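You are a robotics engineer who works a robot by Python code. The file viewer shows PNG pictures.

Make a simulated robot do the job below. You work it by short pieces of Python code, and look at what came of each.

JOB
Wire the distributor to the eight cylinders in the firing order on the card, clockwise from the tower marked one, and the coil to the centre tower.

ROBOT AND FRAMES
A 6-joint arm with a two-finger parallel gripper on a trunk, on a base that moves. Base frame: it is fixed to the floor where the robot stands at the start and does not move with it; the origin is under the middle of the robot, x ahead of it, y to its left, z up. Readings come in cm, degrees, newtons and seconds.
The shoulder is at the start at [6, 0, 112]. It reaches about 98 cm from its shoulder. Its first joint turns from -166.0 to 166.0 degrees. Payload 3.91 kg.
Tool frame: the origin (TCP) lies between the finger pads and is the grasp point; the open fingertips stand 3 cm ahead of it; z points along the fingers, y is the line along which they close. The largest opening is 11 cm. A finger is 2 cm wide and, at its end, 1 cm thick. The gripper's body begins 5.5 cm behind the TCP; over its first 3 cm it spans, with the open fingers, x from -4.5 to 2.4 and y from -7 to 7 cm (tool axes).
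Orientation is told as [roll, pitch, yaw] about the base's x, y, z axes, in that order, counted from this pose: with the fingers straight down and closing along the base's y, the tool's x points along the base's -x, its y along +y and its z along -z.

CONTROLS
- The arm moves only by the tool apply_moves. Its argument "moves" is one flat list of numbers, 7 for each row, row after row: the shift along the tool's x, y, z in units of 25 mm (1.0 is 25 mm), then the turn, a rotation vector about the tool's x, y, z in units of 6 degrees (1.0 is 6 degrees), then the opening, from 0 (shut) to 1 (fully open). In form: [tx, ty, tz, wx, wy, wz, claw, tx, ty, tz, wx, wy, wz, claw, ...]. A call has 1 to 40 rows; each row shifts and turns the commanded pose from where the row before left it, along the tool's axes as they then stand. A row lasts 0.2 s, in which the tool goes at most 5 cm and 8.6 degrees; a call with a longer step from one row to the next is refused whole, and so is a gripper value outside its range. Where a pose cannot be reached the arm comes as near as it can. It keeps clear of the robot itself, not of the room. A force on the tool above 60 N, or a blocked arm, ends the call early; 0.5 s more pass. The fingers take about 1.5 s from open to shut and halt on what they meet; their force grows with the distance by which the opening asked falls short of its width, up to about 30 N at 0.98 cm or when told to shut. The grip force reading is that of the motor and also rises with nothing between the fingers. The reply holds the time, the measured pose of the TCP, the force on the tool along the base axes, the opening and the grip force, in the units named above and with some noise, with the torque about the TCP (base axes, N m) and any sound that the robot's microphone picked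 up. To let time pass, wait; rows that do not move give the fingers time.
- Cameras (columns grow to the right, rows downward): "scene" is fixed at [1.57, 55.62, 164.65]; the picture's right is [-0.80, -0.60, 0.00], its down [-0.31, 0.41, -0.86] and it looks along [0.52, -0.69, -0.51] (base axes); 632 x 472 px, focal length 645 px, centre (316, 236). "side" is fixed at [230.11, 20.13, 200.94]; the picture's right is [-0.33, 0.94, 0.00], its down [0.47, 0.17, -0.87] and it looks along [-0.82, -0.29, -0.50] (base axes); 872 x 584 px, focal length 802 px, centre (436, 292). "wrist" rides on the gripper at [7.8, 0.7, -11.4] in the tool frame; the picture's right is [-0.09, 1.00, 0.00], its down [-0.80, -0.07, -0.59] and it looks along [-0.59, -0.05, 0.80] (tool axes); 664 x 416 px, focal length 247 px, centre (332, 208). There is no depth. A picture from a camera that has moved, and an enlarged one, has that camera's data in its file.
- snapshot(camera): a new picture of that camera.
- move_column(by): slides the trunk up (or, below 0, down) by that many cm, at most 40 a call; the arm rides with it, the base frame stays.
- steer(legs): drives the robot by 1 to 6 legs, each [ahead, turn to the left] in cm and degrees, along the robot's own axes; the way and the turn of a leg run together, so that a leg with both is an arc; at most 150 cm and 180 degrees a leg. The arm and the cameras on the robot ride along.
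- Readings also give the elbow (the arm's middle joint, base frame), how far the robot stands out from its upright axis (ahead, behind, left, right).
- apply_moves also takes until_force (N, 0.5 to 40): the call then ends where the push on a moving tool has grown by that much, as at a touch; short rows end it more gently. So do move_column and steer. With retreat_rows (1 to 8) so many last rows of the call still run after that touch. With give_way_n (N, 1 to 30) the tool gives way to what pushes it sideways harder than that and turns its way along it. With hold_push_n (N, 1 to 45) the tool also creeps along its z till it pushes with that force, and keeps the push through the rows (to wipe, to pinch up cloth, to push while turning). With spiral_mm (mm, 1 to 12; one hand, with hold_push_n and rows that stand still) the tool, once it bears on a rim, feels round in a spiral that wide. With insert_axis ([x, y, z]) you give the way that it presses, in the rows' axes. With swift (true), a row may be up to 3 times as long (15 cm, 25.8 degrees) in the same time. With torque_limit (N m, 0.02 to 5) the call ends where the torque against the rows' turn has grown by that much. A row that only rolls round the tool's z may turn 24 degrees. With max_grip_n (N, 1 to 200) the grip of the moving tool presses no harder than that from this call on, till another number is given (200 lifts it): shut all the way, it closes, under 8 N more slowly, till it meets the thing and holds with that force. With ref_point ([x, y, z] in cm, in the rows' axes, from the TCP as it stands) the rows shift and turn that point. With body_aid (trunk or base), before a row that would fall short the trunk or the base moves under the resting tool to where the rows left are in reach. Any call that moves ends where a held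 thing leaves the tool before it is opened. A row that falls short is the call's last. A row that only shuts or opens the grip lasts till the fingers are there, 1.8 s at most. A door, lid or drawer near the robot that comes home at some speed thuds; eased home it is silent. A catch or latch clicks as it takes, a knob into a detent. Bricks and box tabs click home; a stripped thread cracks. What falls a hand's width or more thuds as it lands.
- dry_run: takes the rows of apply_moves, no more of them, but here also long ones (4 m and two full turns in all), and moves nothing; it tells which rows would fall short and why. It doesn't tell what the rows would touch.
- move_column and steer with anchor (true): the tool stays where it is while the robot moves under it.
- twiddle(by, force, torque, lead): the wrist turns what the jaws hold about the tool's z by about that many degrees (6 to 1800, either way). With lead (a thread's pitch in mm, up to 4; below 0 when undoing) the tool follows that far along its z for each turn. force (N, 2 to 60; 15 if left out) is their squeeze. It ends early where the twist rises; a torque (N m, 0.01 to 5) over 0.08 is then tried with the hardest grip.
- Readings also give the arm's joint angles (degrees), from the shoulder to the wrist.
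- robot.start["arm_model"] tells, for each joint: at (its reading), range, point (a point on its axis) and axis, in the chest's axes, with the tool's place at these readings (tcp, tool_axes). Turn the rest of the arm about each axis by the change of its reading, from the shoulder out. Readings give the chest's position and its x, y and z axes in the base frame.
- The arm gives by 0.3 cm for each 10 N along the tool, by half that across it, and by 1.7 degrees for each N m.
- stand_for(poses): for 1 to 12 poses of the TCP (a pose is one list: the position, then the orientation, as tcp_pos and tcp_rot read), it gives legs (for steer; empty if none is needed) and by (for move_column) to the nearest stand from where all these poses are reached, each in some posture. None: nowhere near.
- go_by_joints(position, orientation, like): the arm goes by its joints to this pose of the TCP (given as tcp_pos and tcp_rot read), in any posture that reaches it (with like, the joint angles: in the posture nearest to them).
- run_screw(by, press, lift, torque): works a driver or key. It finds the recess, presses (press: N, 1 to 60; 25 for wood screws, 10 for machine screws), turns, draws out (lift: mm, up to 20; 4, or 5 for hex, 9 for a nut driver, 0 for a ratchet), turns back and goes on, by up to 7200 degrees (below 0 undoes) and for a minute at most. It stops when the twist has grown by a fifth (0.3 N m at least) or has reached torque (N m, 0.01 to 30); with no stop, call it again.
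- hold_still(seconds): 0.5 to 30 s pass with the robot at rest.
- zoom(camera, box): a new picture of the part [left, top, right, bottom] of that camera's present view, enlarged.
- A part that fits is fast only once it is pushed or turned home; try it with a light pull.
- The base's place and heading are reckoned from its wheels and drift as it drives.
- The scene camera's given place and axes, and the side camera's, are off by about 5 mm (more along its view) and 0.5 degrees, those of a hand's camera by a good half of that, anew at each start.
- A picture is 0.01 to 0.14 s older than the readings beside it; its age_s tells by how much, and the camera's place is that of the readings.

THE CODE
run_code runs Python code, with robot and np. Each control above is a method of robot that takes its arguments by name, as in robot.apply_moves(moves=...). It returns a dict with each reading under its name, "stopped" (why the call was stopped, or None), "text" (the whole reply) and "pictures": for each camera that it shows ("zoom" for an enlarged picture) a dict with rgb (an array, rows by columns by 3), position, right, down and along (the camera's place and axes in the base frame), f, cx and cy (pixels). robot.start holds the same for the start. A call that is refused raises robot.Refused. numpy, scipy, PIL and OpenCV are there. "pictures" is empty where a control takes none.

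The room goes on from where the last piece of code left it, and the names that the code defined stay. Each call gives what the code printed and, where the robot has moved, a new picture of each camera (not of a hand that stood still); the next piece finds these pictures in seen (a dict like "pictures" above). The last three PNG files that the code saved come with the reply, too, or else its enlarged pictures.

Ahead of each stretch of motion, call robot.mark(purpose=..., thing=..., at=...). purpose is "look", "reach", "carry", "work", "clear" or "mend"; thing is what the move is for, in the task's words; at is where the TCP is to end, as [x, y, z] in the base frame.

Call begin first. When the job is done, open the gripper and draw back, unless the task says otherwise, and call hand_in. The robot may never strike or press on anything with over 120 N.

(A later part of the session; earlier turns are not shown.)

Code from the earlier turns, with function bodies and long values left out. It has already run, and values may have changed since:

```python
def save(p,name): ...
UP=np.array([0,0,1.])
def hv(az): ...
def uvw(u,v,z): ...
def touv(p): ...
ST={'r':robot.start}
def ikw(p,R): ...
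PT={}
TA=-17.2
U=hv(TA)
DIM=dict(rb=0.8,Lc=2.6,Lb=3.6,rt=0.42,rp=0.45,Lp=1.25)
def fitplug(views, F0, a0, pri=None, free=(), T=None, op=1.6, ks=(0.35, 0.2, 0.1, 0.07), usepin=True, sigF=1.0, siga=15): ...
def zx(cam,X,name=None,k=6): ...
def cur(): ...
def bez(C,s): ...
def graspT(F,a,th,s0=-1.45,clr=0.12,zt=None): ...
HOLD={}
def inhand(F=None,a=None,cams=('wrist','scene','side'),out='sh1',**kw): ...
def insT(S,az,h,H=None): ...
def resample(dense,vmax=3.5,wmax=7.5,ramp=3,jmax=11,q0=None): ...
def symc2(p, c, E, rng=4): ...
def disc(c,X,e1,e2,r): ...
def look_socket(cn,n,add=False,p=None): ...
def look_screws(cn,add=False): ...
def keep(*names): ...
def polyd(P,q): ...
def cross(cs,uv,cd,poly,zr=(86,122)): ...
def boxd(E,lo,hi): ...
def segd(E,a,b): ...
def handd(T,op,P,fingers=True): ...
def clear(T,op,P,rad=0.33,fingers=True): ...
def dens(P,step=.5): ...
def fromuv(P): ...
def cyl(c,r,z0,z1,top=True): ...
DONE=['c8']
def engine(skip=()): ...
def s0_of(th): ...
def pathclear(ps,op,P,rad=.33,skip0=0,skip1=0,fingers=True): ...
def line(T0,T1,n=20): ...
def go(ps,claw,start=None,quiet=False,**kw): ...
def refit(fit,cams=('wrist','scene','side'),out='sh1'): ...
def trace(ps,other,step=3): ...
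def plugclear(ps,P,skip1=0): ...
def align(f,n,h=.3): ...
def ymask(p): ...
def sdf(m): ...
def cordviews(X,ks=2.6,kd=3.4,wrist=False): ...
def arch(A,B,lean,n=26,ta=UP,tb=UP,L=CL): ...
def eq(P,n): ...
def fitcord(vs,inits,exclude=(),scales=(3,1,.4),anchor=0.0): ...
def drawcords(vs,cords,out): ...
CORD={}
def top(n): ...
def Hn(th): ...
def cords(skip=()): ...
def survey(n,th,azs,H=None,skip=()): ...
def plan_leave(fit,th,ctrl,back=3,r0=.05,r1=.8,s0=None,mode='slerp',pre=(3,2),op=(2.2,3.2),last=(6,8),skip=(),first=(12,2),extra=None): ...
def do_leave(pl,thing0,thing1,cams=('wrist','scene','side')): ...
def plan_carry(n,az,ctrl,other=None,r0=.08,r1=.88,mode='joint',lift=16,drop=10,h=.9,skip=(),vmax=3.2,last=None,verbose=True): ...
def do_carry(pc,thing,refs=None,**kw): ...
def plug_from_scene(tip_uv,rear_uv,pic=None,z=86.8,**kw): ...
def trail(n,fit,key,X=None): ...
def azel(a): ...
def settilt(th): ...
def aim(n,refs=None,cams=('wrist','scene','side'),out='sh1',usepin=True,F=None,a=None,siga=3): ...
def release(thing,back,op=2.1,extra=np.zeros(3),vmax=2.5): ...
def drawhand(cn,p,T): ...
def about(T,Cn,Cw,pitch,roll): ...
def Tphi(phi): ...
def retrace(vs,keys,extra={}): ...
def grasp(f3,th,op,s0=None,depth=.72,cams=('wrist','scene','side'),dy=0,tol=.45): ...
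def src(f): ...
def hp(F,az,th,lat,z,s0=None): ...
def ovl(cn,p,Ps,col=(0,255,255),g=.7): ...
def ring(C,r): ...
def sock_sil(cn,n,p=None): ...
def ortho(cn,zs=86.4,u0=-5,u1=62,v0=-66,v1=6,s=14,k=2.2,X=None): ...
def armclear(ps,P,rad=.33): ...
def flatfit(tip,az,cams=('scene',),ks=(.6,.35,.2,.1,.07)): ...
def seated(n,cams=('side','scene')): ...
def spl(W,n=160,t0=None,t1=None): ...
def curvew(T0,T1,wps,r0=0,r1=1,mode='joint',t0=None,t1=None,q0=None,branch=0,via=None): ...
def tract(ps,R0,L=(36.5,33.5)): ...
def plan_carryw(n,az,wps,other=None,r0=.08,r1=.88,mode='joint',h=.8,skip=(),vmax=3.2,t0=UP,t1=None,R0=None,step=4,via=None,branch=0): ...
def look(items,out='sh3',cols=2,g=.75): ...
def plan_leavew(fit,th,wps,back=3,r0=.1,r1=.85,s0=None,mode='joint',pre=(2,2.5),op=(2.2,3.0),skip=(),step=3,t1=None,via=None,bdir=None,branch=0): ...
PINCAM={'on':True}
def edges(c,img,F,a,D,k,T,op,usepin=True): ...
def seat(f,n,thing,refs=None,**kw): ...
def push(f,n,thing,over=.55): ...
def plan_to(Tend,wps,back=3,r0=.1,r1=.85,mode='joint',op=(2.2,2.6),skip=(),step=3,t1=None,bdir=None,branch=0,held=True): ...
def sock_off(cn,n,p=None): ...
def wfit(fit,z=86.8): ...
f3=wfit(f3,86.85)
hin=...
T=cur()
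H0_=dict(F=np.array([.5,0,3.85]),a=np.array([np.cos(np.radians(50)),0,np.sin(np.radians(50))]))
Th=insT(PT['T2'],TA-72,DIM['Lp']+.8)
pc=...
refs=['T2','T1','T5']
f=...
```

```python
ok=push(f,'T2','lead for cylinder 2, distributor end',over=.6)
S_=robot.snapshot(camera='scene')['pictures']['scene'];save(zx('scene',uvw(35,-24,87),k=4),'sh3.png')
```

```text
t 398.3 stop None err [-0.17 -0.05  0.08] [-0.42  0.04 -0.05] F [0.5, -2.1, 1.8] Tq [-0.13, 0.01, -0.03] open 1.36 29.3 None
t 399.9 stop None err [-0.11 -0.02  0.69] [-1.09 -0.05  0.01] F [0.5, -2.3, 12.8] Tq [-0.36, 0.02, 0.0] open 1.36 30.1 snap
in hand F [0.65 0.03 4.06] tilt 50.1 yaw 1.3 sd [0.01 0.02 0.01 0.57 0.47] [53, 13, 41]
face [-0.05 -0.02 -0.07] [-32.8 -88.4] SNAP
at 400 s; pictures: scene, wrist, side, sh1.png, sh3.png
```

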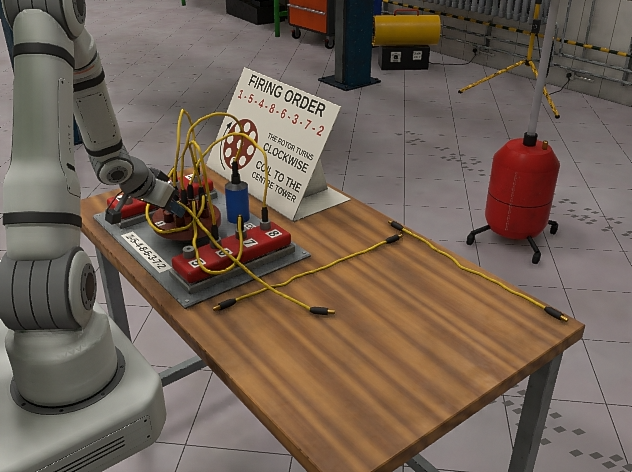

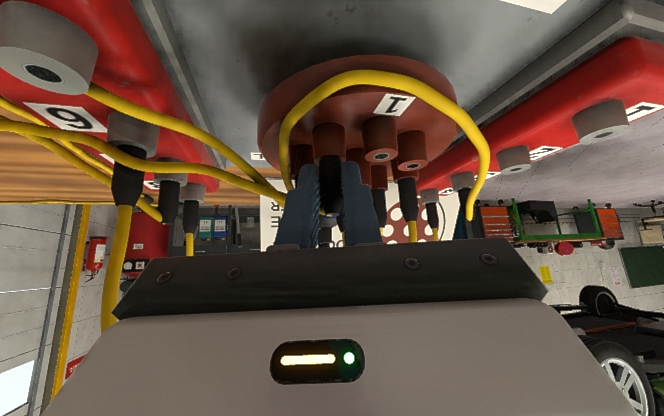

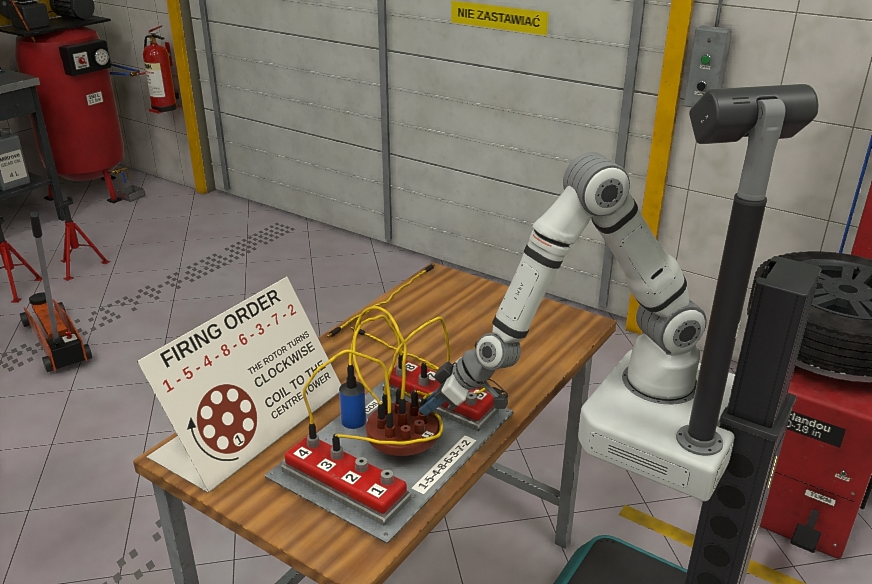

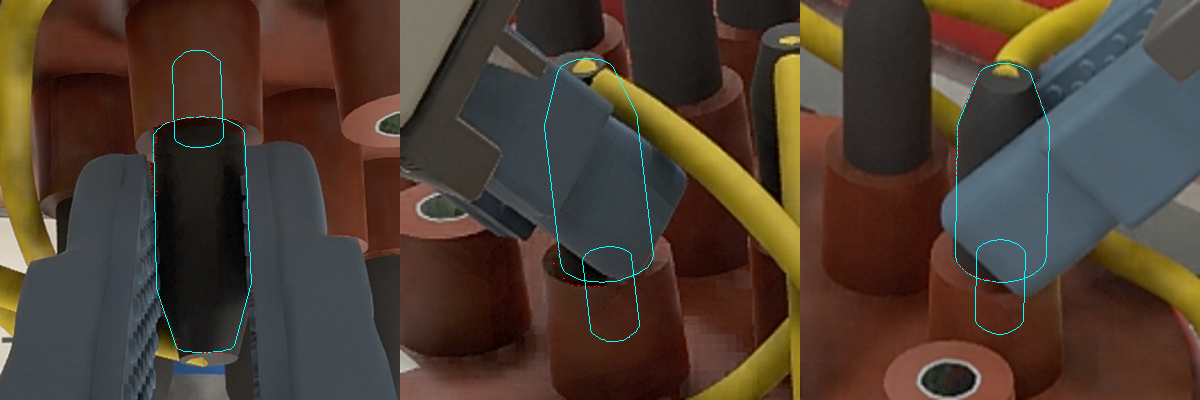

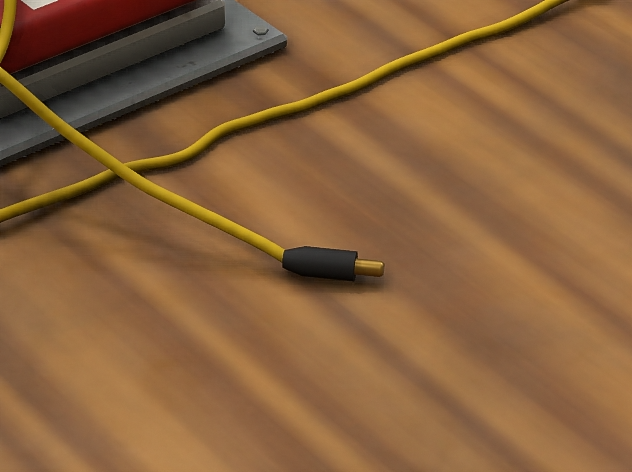

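```python
fit=plug_from_scene((335,312),(309,310),pic=S_,cams=('scene',),pri=lambda F,a:[(F[2]-86.78)/.05,a[2]/.03])
CORD['2']=eq(np.vstack([top('T2'),fromuv(np.array([(68,-14,97),(63,-14,95),(59,-14,94.3),(53,-15,92.5),(46,-17,90.5),(39,-20,88.5)])),fit['F']-fit['a']*3.5]),26)
vs=cordviews(uvw(52,-18,94),ks=2.2,kd=3,wrist=True);retrace(vs,['7','2']);drawcords(vs,CORD,'sh2')
fit['a']=hv(azel(fit['a'])[0])
for th in (35,40,45):
    Tg=graspT(fit['F'],fit['a'],th,s0_of(th));o=handd(Tg,2.8,dens(CORD['2'])[:-3]);s=ikw(*Tg);print(th,{k:round(float(v.min())-.33,1) for k,v in o.items()},'eng',clear(Tg,3,engine(),0),s[0].round(0) if s else None)
for th in (40,): survey('c2',th,[-90,-100,-110,-120],skip=('2',))
pl=plan_leavew(fit,40,[uvw(63,-5,107),uvw(50,-9,107),uvw(38,-17,101)],back=5,r0=.08,r1=.85,mode='slerp',op=(2.2,2.8))
```

```text
F [ 61.13 -26.08  86.79] [-156.     0.9] sd [0.05 0.06 0.05 2.84 2.15] [102]
uv [ 32.07 -24.24  86.79] az -138.8
7 [195] [[70.0, -17.0, 98.0], [67.0, -15.0, 96.0], [63.0, -13.0, 94.0], [59.0, -10.0, 94.0], [54.0, -9.0, 93.0], [51.0, -11.0, 92.0], [52.0, -16.0, 92.0], [55.0, -19.0, 94.0], [58.0, -21.0, 97.0]]
2 [276] [[72.0, -13.0, 98.0], [67.0, -15.0, 97.0], [63.0, -15.0, 95.0], [58.0, -14.0, 95.0], [54.0, -15.0, 92.0], [49.0, -17.0, 91.0], [45.0, -18.0, 90.0], [40.0, -20.0, 89.0], [36.0, -21.0, 87.0]]
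35 {'fing': 1.6, 'body': 2.7, 'box': 1.8, 'flange': 6.2, 'wrist': 9.5, 'cam': 11.2} eng (11.3, 'body') [ -12.   39.  128. -100.   31.  -22.]
40 {'fing': 1.5, 'body': 2.0, 'box': 1.1, 'flange': 5.4, 'wrist': 8.4, 'cam': 10.4} eng (10.2, 'wrist') [ -14.   41.  129. -104.   36.  -16.]
45 {'fing': 1.3, 'body': 1.3, 'box': 0.6, 'flange': 4.5, 'wrist': 7.2, 'cam': 9.6} eng (8.8, 'wrist') [ -16.   42.  130. -107.   42.  -11.]
c2 40 -90 eng (2.2, 'fing') noF (4.6, 'body') cord (1.5, 'fing') [-68.  50.  90. -74.  48. 125.]
c2 40 -100 eng (2.2, 'fing') noF (4.6, 'body') cord (1.6, 'fing') [-69.  53.  82. -65.  56. 123.]
c2 40 -110 eng (2.2, 'fing') noF (4.7, 'body') cord (1.8, 'fing') [-69.  57.  74. -58.  65. 123.]
c2 40 -120 eng (2.2, 'fing') noF (4.8, 'body') cord (2.0, 'fing') [-69.  61.  64. -52.  74. 123.]
rows 29 margin 5.7 min|q5| 20.6 max dq [ 3.  5.  3.  9.  2. 11.] end [-16.  34. 131. -96.  36. -24.]
cords ((3.1, 'fing'), 28) engine ((3.5, 'fing'), 2) arm (9.5, 28) (12.0, 28) end cords (1.1, 'box') end eng (10.2, 'wrist')
[ 71. -11.  99.] cam [ 67.   3. 103.] tool -72 -50 [ -54.   26.  130. -110.   24.  142.] (-0.1, 'fing') (0.3, 'fing')
[ 68.  -6. 105.] cam [ 64.   8. 109.] tool -72 -50 [-58.  13. 137. -93.  24. 126.] (7.0, 'fing') (6.3, 'fing')
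[ 63.  -5. 107.] cam [ 58.   8. 112.] tool -73 -55 [-54.   5. 140. -75.  21.  93.] (6.6, 'fing') (9.9, 'fing')
[ 60.  -5. 108.] cam [ 54.   7. 114.] tool -76 -60 [-49.   1. 141. -57.  21.  61.] (6.2, 'fing') (9.9, 'fing')
[ 56.  -6. 108.] cam [ 49.   4. 116.] tool -83 -64 [-43.  -0. 141. -42.  23.  28.] (6.6, 'fing') (10.1, 'fing')
[ 52.  -8. 107.] cam [ 45.  -0. 118.] tool -100 -68 [-37.   1. 139. -36.  29.  -3.] (8.6, 'box') (10.7, 'fing')
[ 47. -10. 106.] cam [ 41.  -5. 119.] tool -122 -66 [-31.   5. 137. -41.  34. -23.] (9.1, 'box') (12.8, 'fing')
[ 43. -13. 105.] cam [ 39. -10. 119.] tool -135 -60 [-27.  10. 137. -54.  36. -35.] (10.7, 'body') (14.5, 'box')
[ 38. -17. 101.] cam [ 38. -16. 116.] tool -139 -52 [-21.  20. 136. -77.  37. -37.] (8.3, 'fing') (14.2, 'body')
[ 35. -21.  94.] cam [ 36. -20. 109.] tool -139 -50 [-16.  32. 131. -94.  36. -26.] (3.9, 'fing') (12.0, 'body')
[ 35. -21.  93.] cam [ 36. -20. 108.] tool -139 -50 [-16.  34. 131. -96.  36. -24.] (3.1, 'fing') (11.5, 'wrist')
at 400 s; pictures: sh1.png, sh2.png
```

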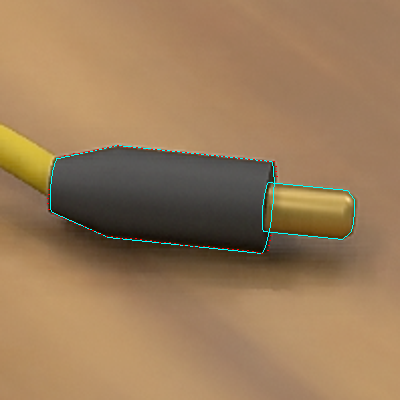

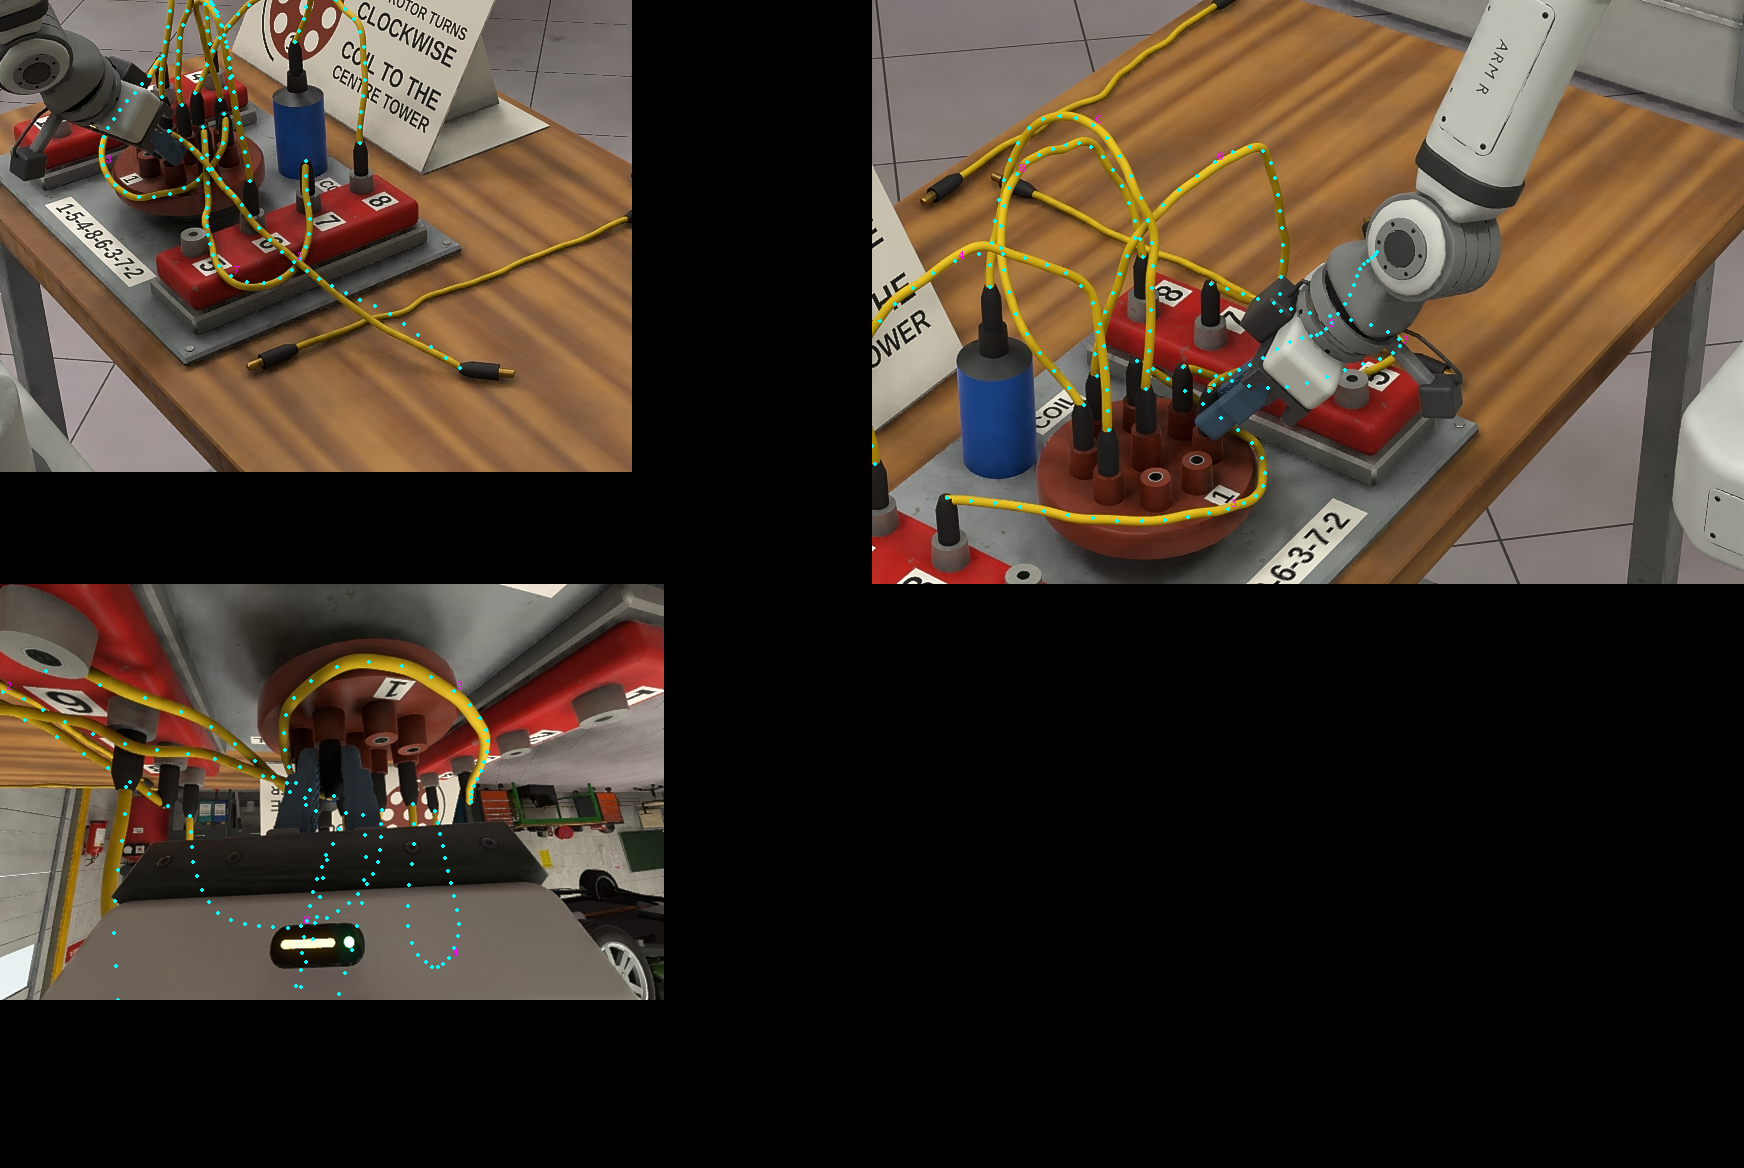

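```python
f3=do_leave(pl,'lead for cylinder 2, distributor end','lead for cylinder 2, cylinder end',cams=('wrist','scene'))
```

```text
t 400.8 stop None err [-0.18  0.08 -0.03] [-0.45  0.32 -0.08] F [1.4, -0.4, -1.2] Tq [0.02, 0.01, -0.04] open 2.13 0.1 None
t 407.1 stop None err [-0.03 -0.22  0.36] [-0.58  0.15 -0.03] F [-0.4, 1.0, 0.3] Tq [0.03, 0.0, -0.03] open 2.77 0.1 None
moved [-0.31  0.84 -0.16] F [ 60.83 -25.24  86.63] [-155.7    0.1] [76, 102] [0.01 0.01 0.01 0.28 0.41]
at 407 s; pictures: scene, wrist, side, sh1.png, wz.png
```

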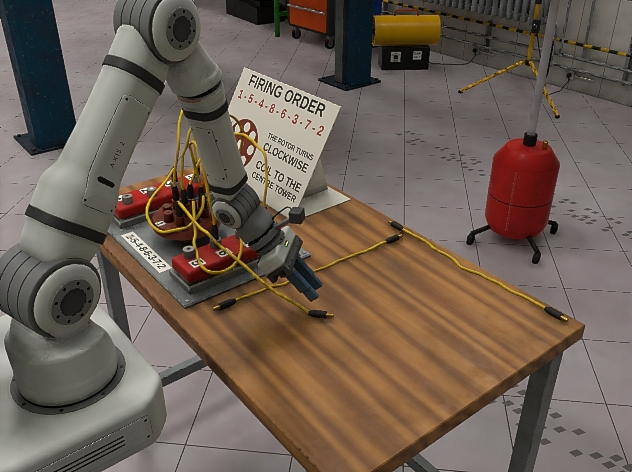

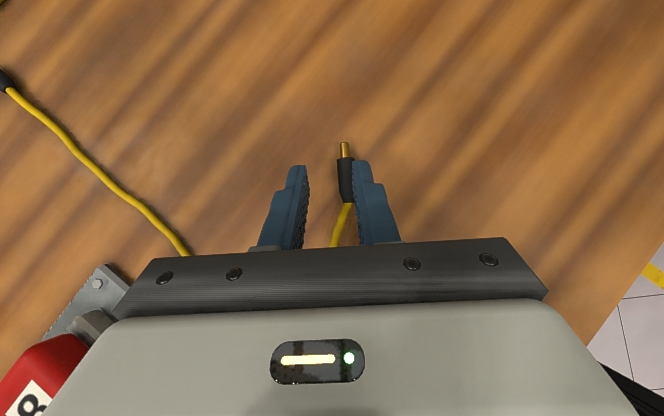

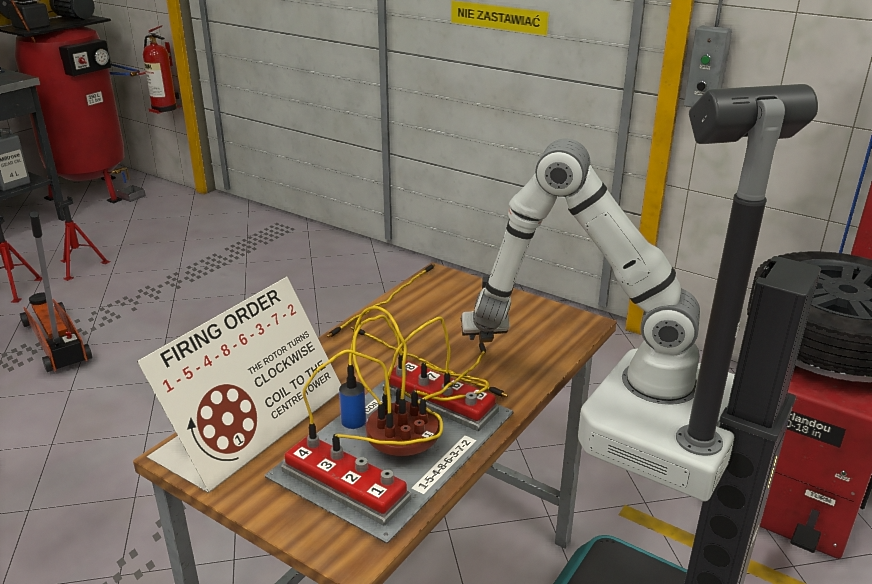

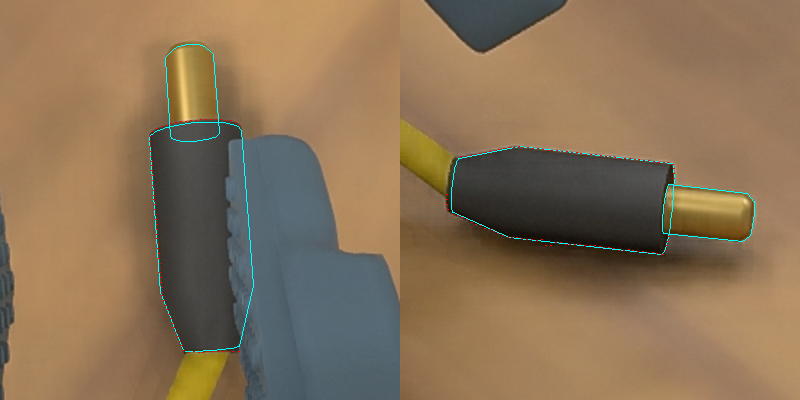

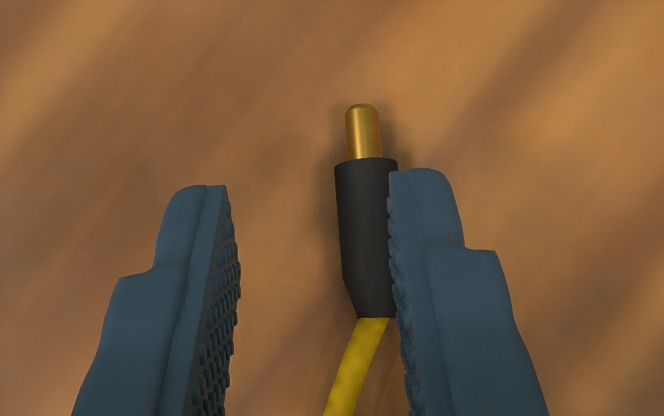

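```python
f3['F'][2]=86.8
f=grasp(f3,40,2.8,depth=.66,cams=('wrist','scene'))
if f is not None:
    f=inhand(f['F'],hv(azel(f['a'])[0]),cams=('wrist','scene'),siga=2,ks=(.15,.1,.07),usepin=True);HOLD.update(F=f['Ft'],a=f['at'])
    settilt(np.degrees(np.arctan2(HOLD['a'][2],HOLD['a'][0]))); print(HOLD)
    Th=insT(PT['c2'],TA-105,DIM['Lp']+.8);hin=hv(TA-105);print(touv(Th[0]))
    pc=plan_carryw('c2',-105,[uvw(41,-16,101),uvw(53,-5,111),uvw(72,4,113),uvw(89,1,108),uvw(92.5,-8,102.5)],other='T2',r0=.05,r1=.8,mode='joint',t0=UP*.9+U*.3,t1=hin*.7-UP*.6,skip=('2',),step=3)
```

```text
t 409.3 stop None err [-0.14 -0.01 -0.04] [0.18 0.07 0.22] F [-1.2, -0.3, 2.3] Tq [-0.1, 0.05, -0.07] open 2.74 0.1 None
open 1.36 30.4 [1.0, -1.8, 3.7]
in hand F [0.73 0.01 3.83] tilt 46.1 yaw 0.4 sd [0.01 0.01 0.02 0.25 1.3 ] [65, 25]
moved [-0.04 -0.13 -0.13] [-155.8   -6. ]
in hand F [0.74 0.01 3.81] tilt 44.8 yaw 0.5 sd [0.01 0.01 0.01 0.14 0.64] [93, 66]
{'F': array([0.74, 0.  , 3.81]), 'a': array([0.71, 0.  , 0.71])}
[ 90.63 -13.38  99.33]
rows 34 margin 5.7 min|q5| 36.1 max dq [5. 4. 5. 5. 3. 8.] end [-68.  51.  78. -55.  59. 117.]
cords ((2.5, 'fing'), 33) engine ((2.6, 'fing'), 33) plug-eng (2.4, 31) plug-cords (3.1, 33) arm (8.4, 4) (11.4, 0)
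seated: eng (2.3, 'fing') cords (1.7, 'fing') [-68.  53.  78. -56.  58. 119.]
[ 32. -24.  88.] pin -138,-5 tool -138,-50 q [ -14.   39.  131. -105.   36.  -16.] c (8.1, 'box') span 39 in tool [-17. -19. -32.]
[ 35. -21.  94.] pin -141,-4 tool -137,-49 q [-20.  28. 135. -91.  38. -21.] c (8.1, 'wrist') span 34 in tool [-19. -17. -24.]
[ 40. -17. 100.] pin -151,-3 tool -133,-46 q [-32.  17. 140. -80.  43.  -8.] c (8.4, 'body') span 29 in tool [-22. -12. -15.]
[ 45. -12. 106.] pin -162,-9 tool -128,-42 q [-45.   8. 141. -69.  52.  11.] c (8.7, 'body') span 24 in tool [-24.  -5.  -6.]
[ 51.  -7. 109.] pin -170,-19 tool -124,-40 q [-59.   5. 139. -61.  60.  33.] c (10.3, 'fing') span 22 in tool [-21.   3.   3.]
[ 57.  -3. 110.] pin -176,-33 tool -120,-40 q [-70.   6. 134. -56.  66.  57.] c (11.2, 'fing') span 21 in tool [-16.   7.  10.]
[ 65.   0. 111.] pin -180,-50 tool -115,-40 q [-78.  11. 126. -52.  70.  81.] c (14.7, 'fing') span 21 in tool [-10.   7.  16.]
[ 74.   2. 110.] pin 178,-68 tool -111,-41 q [-83.  19. 114. -50.  71. 102.] c (18.5, 'fing') span 22 in tool [-6.  0. 19.]
[ 83.   2. 107.] pin 177,-84 tool -107,-44 q [-83.  30.  99. -49.  70. 117.] c (17.6, 'fing') span 23 in tool [-8. -8. 19.]
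[ 90.  -3. 103.] pin 70,-90 tool -105,-45 q [-79.  41.  85. -50.  68. 120.] c (14.0, 'fing') span 23 in tool [-10. -15.  14.]
[ 92. -11.  99.] pin 70,-90 tool -105,-45 q [-72.  49.  78. -52.  63. 117.] c (7.4, 'fing') span 21 in tool [ -8. -19.   6.]
[ 90. -15.  96.] pin 70,-90 tool -105,-45 q [-68.  51.  78. -55.  59. 117.] c (2.5, 'fing') span 19 in tool [ -6. -18.   1.]
[ 90. -15.  96.] pin 70,-90 tool -105,-45 q [-68.  51.  78. -55.  59. 117.] c (2.5, 'fing') span 19 in tool [ -6. -18.   1.]
at 410 s; pictures: scene, wrist, side, sh1.png
```

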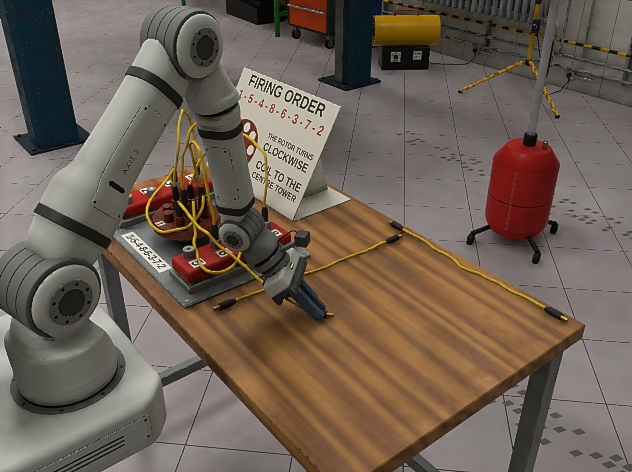

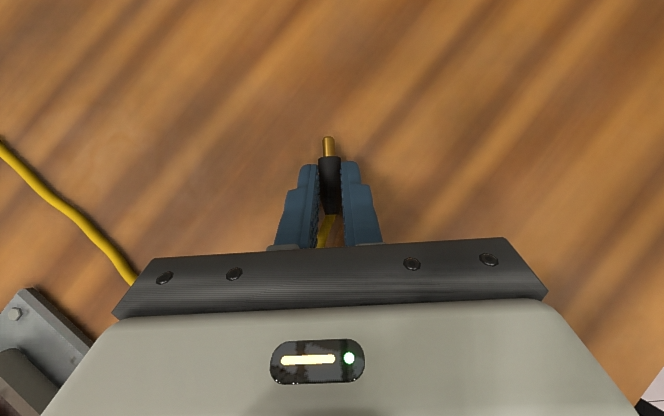

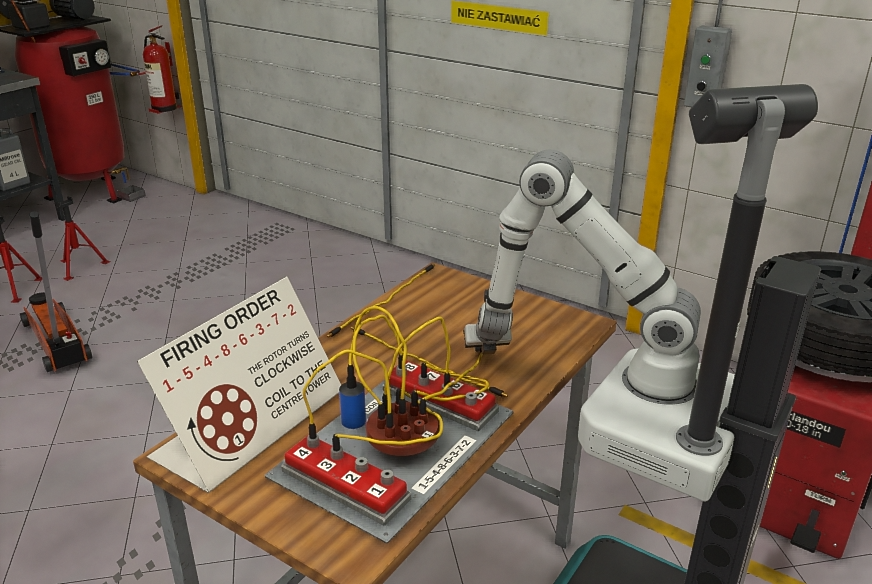

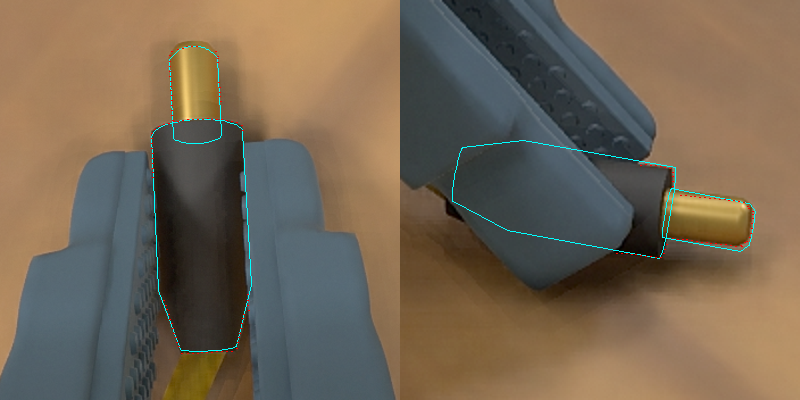

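```python
HOLD['F']=np.array([.86,0,3.68]);settilt(40.5)
pc=plan_carryw('c2',-105,[uvw(40,-17,103),uvw(51,-6,118),uvw(69,3,123),uvw(88,3,116),uvw(93,-6,104.5)],other='T2',r0=.05,r1=.82,mode='joint',t0=UP*.9+U*.3,t1=hin*.7-UP*.6,skip=('2',),step=4)
refs=['c2','c3'];PINCAM['on']=False
if pc['ok']: f=do_carry(pc,'lead for cylinder 2, cylinder end',refs)
look([('scene',uvw(78,-12,96),3.5),('side',uvw(78,-10,96),4)])
```

```text
rows 36 margin 7.8 min|q5| 36.1 max dq [5. 5. 4. 6. 4. 8.] end [-69.  52.  79. -60.  61. 121.]
cords ((2.5, 'fing'), 35) engine ((2.6, 'fing'), 35) plug-eng (2.5, 33) plug-cords (3.1, 35) arm (9.0, 3) (11.4, 0)
seated: eng (2.2, 'fing') cords (1.7, 'fing') [-69.  54.  79. -61.  60. 123.]
[ 32. -24.  88.] pin -138,0 tool -138,-50 q [ -14.   39.  131. -105.   36.  -16.] c (8.1, 'box') span 39 in tool [-17. -19. -32.]
[ 36. -21.  97.] pin -143,1 tool -136,-48 q [-22.  23. 135. -86.  38. -24.] c (8.5, 'wrist') span 33 in tool [-21. -16. -21.]
[ 41. -15. 108.] pin -157,0 tool -130,-44 q [-35.   6. 139. -70.  48. -13.] c (10.6, 'box') span 29 in tool [-26.  -8.  -9.]
[ 48.  -8. 116.] pin -170,-11 tool -124,-40 q [-54.  -5. 136. -58.  64.  12.] c (13.2, 'fing') span 27 in tool [-25.   6.   5.]
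[ 58.  -3. 120.] pin -179,-31 tool -119,-38 q [-72.  -2. 127. -53.  77.  45.] c (14.4, 'fing') span 28 in tool [-14.  14.  16.]
[ 70.   2. 120.] pin 176,-54 tool -113,-37 q [-82.  10. 112. -50.  82.  78.] c (19.3, 'fing') span 29 in tool [-1.  9. 24.]
[ 83.   2. 116.] pin 174,-76 tool -108,-39 q [-84.  25.  94. -50.  81. 103.] c (22.0, 'fing') span 29 in tool [ 1. -6. 26.]
[ 91.  -2. 108.] pin 24,-90 tool -105,-40 q [-81.  40.  82. -52.  74. 119.] c (17.9, 'fing') span 26 in tool [ -6. -16.  19.]
[ 92. -11.  99.] pin 24,-90 tool -105,-40 q [-73.  50.  78. -57.  65. 120.] c (7.5, 'fing') span 21 in tool [ -7. -19.   7.]
[ 90. -15.  96.] pin 24,-90 tool -105,-40 q [-69.  52.  79. -60.  61. 121.] c (2.5, 'fing') span 19 in tool [ -7. -18.   1.]
t 417.7 stop None err [-0.1   0.09 -0.13] [ 0.47 -0.16 -0.06] F [0.1, -0.1, 0.0] Tq [-0.01, -0.01, -0.01] open 1.35 29.4 None
refs [('c2', [-0.07, -0.01]), ('c3', [-0.07, 0.0])] shift [ 0.04 -0.07 -0.  ]
in hand [ 0.9  -0.    3.58] 40.3 tip-socket [0.01 0.16 0.69] lean [0.3 0.6] [92, 50, 0] [0.01 0.01 0.01 0.3  0.24]
at 418 s; pictures: scene, wrist, side, sh1.png, sh3.png
```

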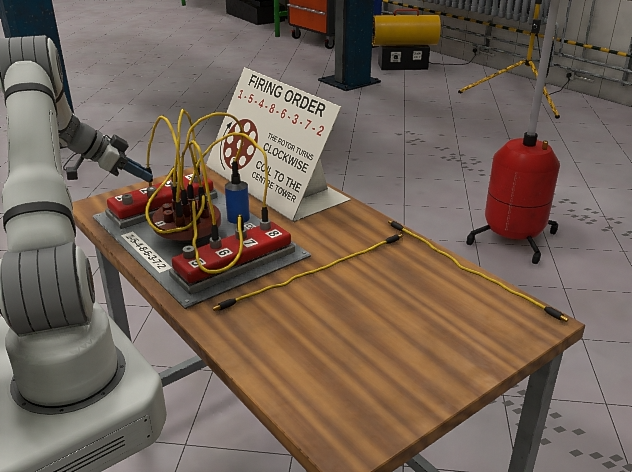

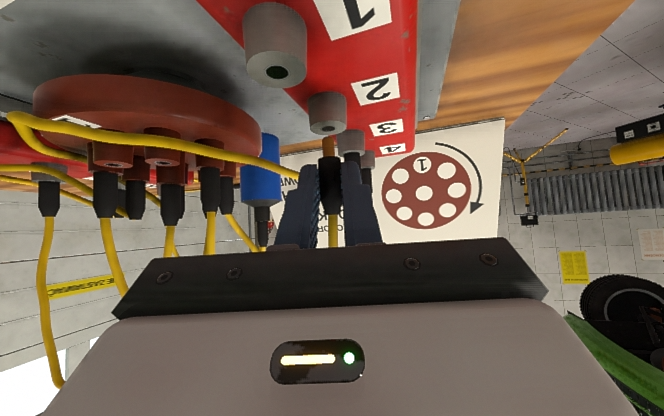

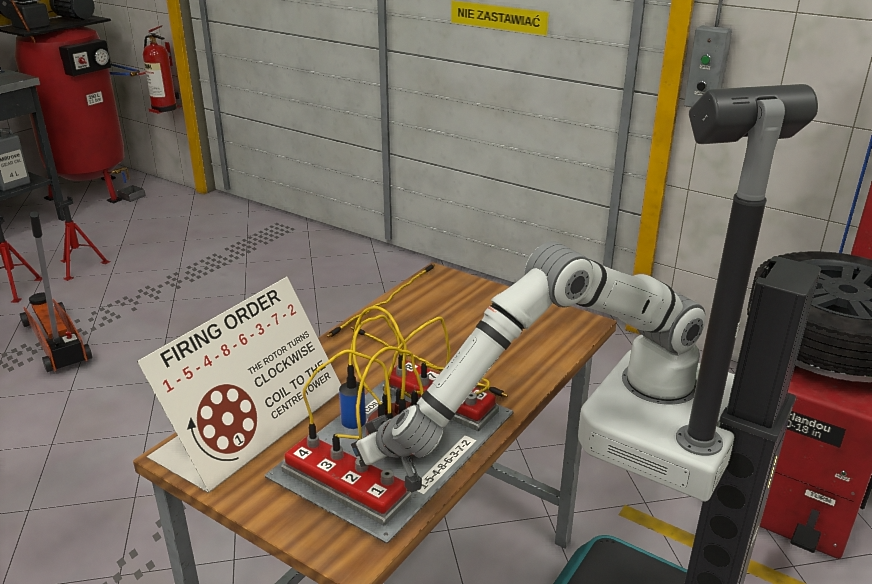

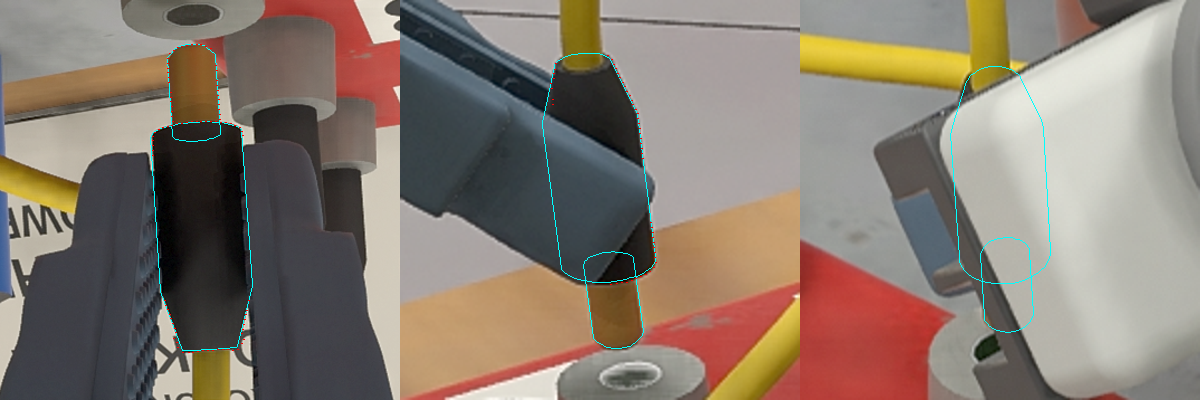

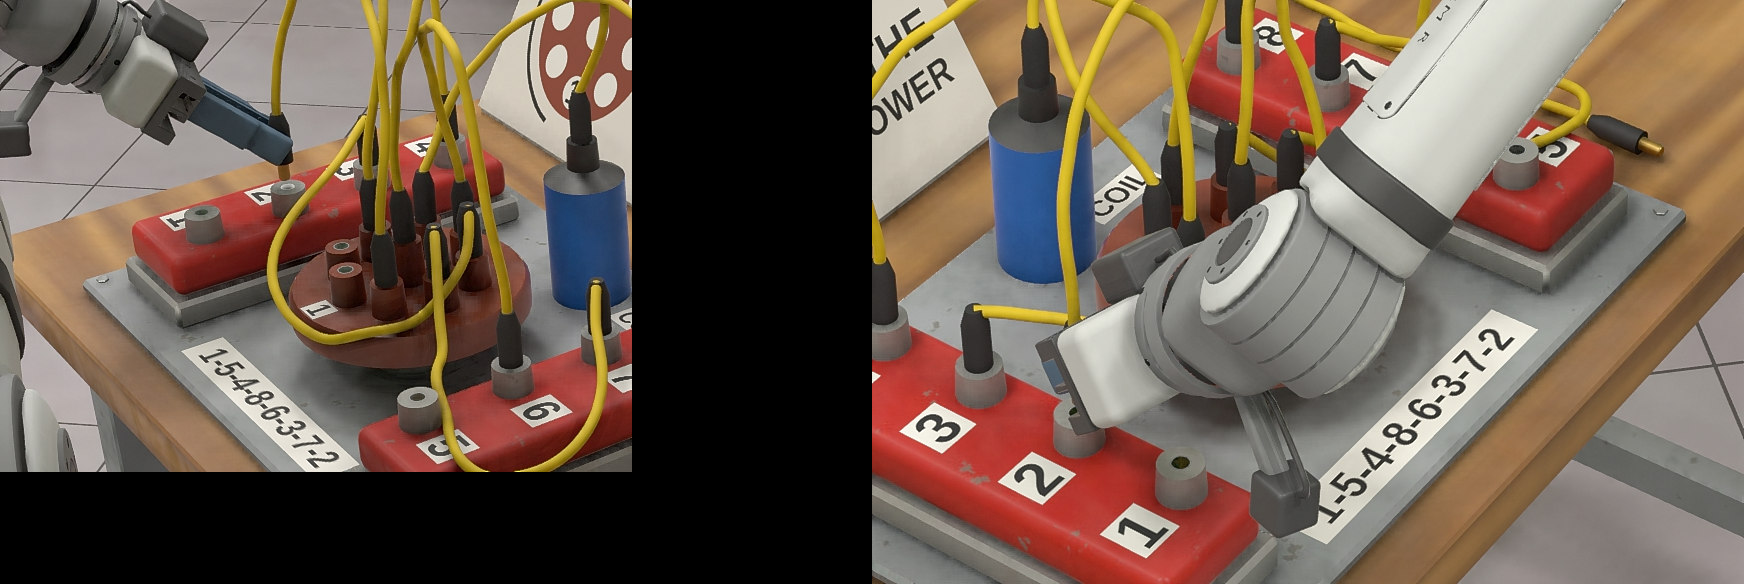

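```python
ok=push(f,'c2','lead for cylinder 2, cylinder end',over=.6)
```

```text
t 419.2 stop None err [-0.03  0.03  0.12] [-0.12  0.2  -0.02] F [-1.0, -0.3, 3.8] Tq [-0.04, 0.06, -0.01] open 1.35 30.2 None
t 420.7 stop None err [-0.12  0.18  0.65] [-0.58  0.26 -0.02] F [0.9, 0.4, 12.2] Tq [-0.18, 0.2, 0.04] open 1.35 29.8 snap
in hand F [0.9  0.01 3.58] tilt 40.0 yaw 0.3 sd [0.01 0.01 0.01 0.38 0.31] [59, 50, 0]
face [-0.17  0.19  0.07] [ 19.5 -89.6] SNAP
at 421 s; pictures: scene, wrist, side, sh1.png
```

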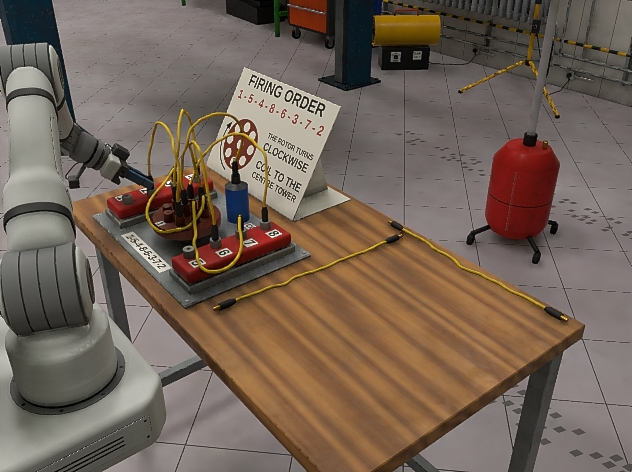

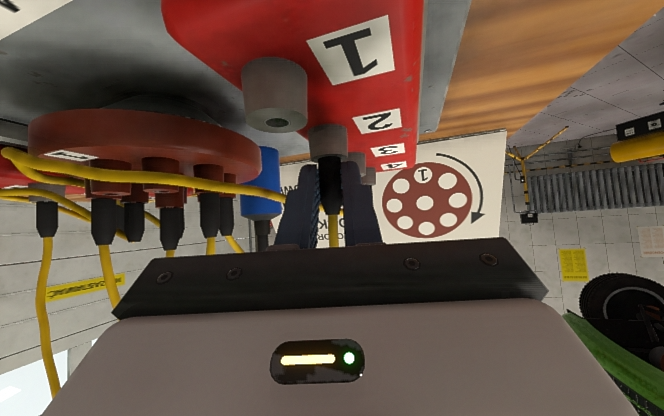

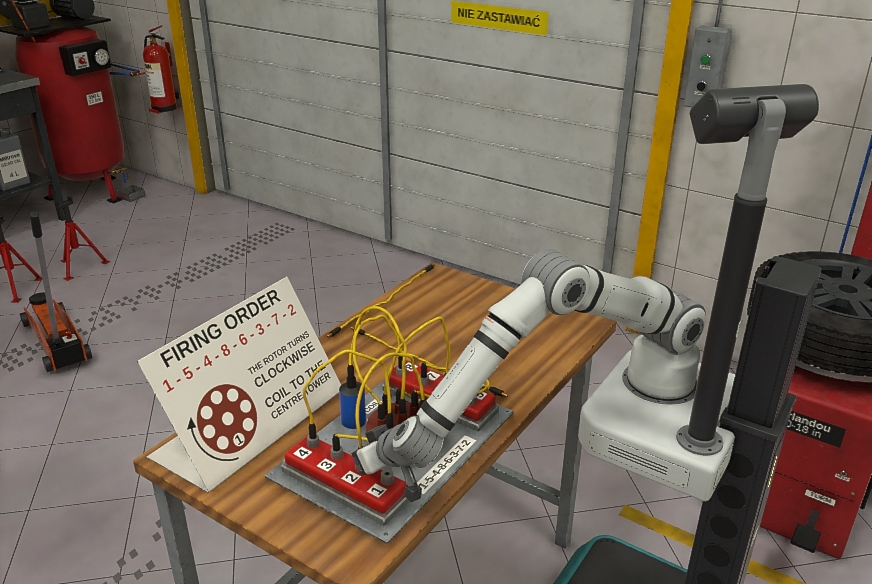

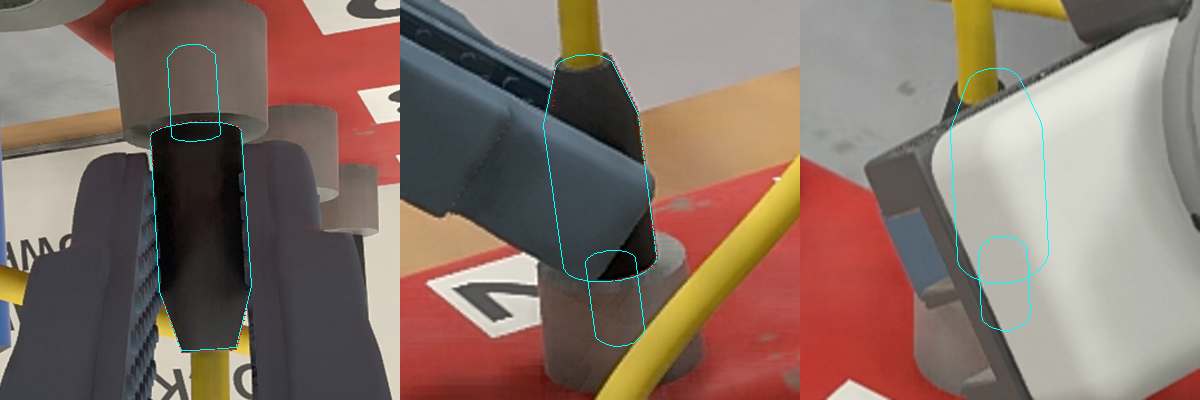

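```python
vs=cordviews(uvw(76,-16,104),ks=2.8,kd=3.6,wrist=True);CORD['2']=arch(top('T2'),top('c2'),0)
retrace(vs,['2','7'],extra={'2':[arch(top('T2'),top('c2'),l) for l in (-15,15)]});drawcords(vs,CORD,'sh2')
C0=dict(CORD);D0_=list(DONE)
print('--- lead 1 first')
DONE+=['T1','c1']
for lean in (0,20):
    CORD['1']=arch(top('T1'),top('c1'),lean);print('lean',lean,touv(CORD['1'][13]).round(0))
    for th in (30,40): survey('T5',th,[-105,-118,-130])
CORD.pop('1');DONE[:]=D0_
survey('T1',50,[-75,-90,-105]);survey('T1',35,[-90]);survey('c5',50,[-105,-120,-135,0,15]);survey('c1',40,[-90,-105])
fA=flatfit(uvw(46.9,-6.5,86.8),89,cams=('scene','side'))
for th in (30,35,40,45,50):
    Tg=graspT(fA['F'],fA['a'],th,s0_of(th));s=ikw(*Tg);print(th,clear(Tg,2.6,cords()),clear(Tg,2.6,engine(),0),s[0].round(0))
```

```text
2 [242, 243, 283] [[72.0, -13.0, 98.0], [72.0, -14.0, 103.0], [73.0, -15.0, 108.0], [76.0, -16.0, 111.0], [80.0, -17.0, 113.0], [85.0, -17.0, 112.0], [88.0, -17.0, 108.0], [90.0, -16.0, 104.0], [90.0, -15.0, 99.0]]
7 [169] [[70.0, -17.0, 98.0], [67.0, -15.0, 96.0], [63.0, -13.0, 94.0], [59.0, -10.0, 94.0], [54.0, -8.0, 93.0], [51.0, -11.0, 93.0], [52.0, -16.0, 92.0], [55.0, -19.0, 94.0], [58.0, -21.0, 97.0]]
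--- lead 1 first
lean 0 [ 83. -10. 114.]
T5 30 -105 eng (0.4, 'fing') noF (4.2, 'body') cord (1.0, 'fing') [-69.  45. 106. -79.  61. 146.]
T5 30 -118 eng (0.5, 'fing') noF (2.2, 'body') cord (1.3, 'fing') [-69.  49.  97. -66.  70. 143.]
T5 30 -130 eng (0.6, 'fing') noF (1.0, 'body') cord (-0.4, 'body') [-68.  53.  87. -57.  78. 141.]
T5 40 -105 eng (0.5, 'fing') noF (4.3, 'body') cord (0.7, 'fing') [-66.  41. 106. -71.  53. 138.]
T5 40 -118 eng (0.5, 'fing') noF (2.8, 'body') cord (1.3, 'fing') [-66.  45.  97. -60.  62. 136.]
T5 40 -130 eng (0.6, 'fing') noF (2.7, 'body') cord (-0.3, 'body') [-66.  49.  89. -51.  71. 137.]
lean 20 [ 83.  -6. 113.]
T5 30 -105 eng (0.4, 'fing') noF (4.2, 'body') cord (1.0, 'fing') [-69.  45. 106. -79.  61. 146.]
T5 30 -118 eng (0.5, 'fing') noF (2.2, 'body') cord (0.5, 'body') [-69.  49.  97. -66.  70. 143.]
T5 30 -130 eng (0.6, 'fing') noF (1.0, 'body') cord (-0.8, 'body') [-68.  53.  87. -57.  78. 141.]
T5 40 -105 eng (0.5, 'fing') noF (4.3, 'body') cord (0.7, 'fing') [-66.  41. 106. -71.  53. 138.]
T5 40 -118 eng (0.5, 'fing') noF (2.8, 'body') cord (0.4, 'body') [-66.  45.  97. -60.  62. 136.]
T5 40 -130 eng (0.6, 'fing') noF (2.7, 'body') cord (-0.6, 'body') [-66.  49.  89. -51.  71. 137.]
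T1 50 -75 eng (0.5, 'fing') noF (5.8, 'body') cord (1.2, 'fing') [ -58.   30.  124. -100.   27.  138.]
T1 50 -90 eng (0.6, 'fing') noF (6.4, 'body') cord (1.6, 'fing') [-61.  32. 119. -79.  35. 132.]
T1 50 -105 eng (0.8, 'fing') noF (7.0, 'body') cord (2.0, 'fing') [-63.  35. 112. -64.  45. 131.]
T1 35 -90 eng (0.7, 'fing') noF (7.2, 'body') cord (1.6, 'fing') [-66.  36. 122. -97.  49. 153.]
c5 50 -105 eng (2.2, 'fing') noF (8.5, 'body') cord (1.3, 'fing') [-56.  25. 138. -87.  38. 153.]
c5 50 -120 eng (2.2, 'fing') noF (7.2, 'body') cord (1.5, 'fing') [-57.  28. 131. -69.  44. 149.]
c5 50 -135 eng (2.2, 'fing') noF (5.4, 'body') cord (1.1, 'fing') [-57.  31. 125. -55.  50. 148.]
c5 50 0 eng (2.2, 'fing') noF (5.6, 'body') cord (0.3, 'fing') [ -16.   25.  137.   85.   38. -153.]
c5 50 15 eng (2.2, 'fing') noF (4.5, 'body') cord (0.3, 'fing') [ -15.   28.  131.   67.   44. -149.]
c1 40 -90 eng (2.2, 'fing') noF (8.2, 'body') cord (5.1, 'fing') [-74.  47.  94. -72.  51. 129.]
c1 40 -105 eng (2.2, 'fing') noF (7.8, 'body') cord (5.3, 'fing') [-74.  52.  83. -60.  63. 128.]
F [ 79.66 -15.13  86.79] [70.7 -0.3] sd [0.01 0.01 0.01 0.34 0.27] [73, 98]
uv [46.53 -8.29 86.79] 87.89999999999998
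30 (0.2, 'body') (2.5, 'body') [-14.  42. 115.  10.  52.   8.]
35 (-0.3, 'body') (2.4, 'body') [-13.  44. 112.  11.  58.   7.]
40 (-0.4, 'body') (2.4, 'body') [-13.  47. 109.  11.  64.   7.]
45 (-0.5, 'body') (2.4, 'body') [-12.  50. 106.  11.  69.   7.]
50 (-0.6, 'body') (2.4, 'body') [-12.  52. 103.  12.  74.   6.]
at 421 s; pictures: sh2.png, sh1.png
```

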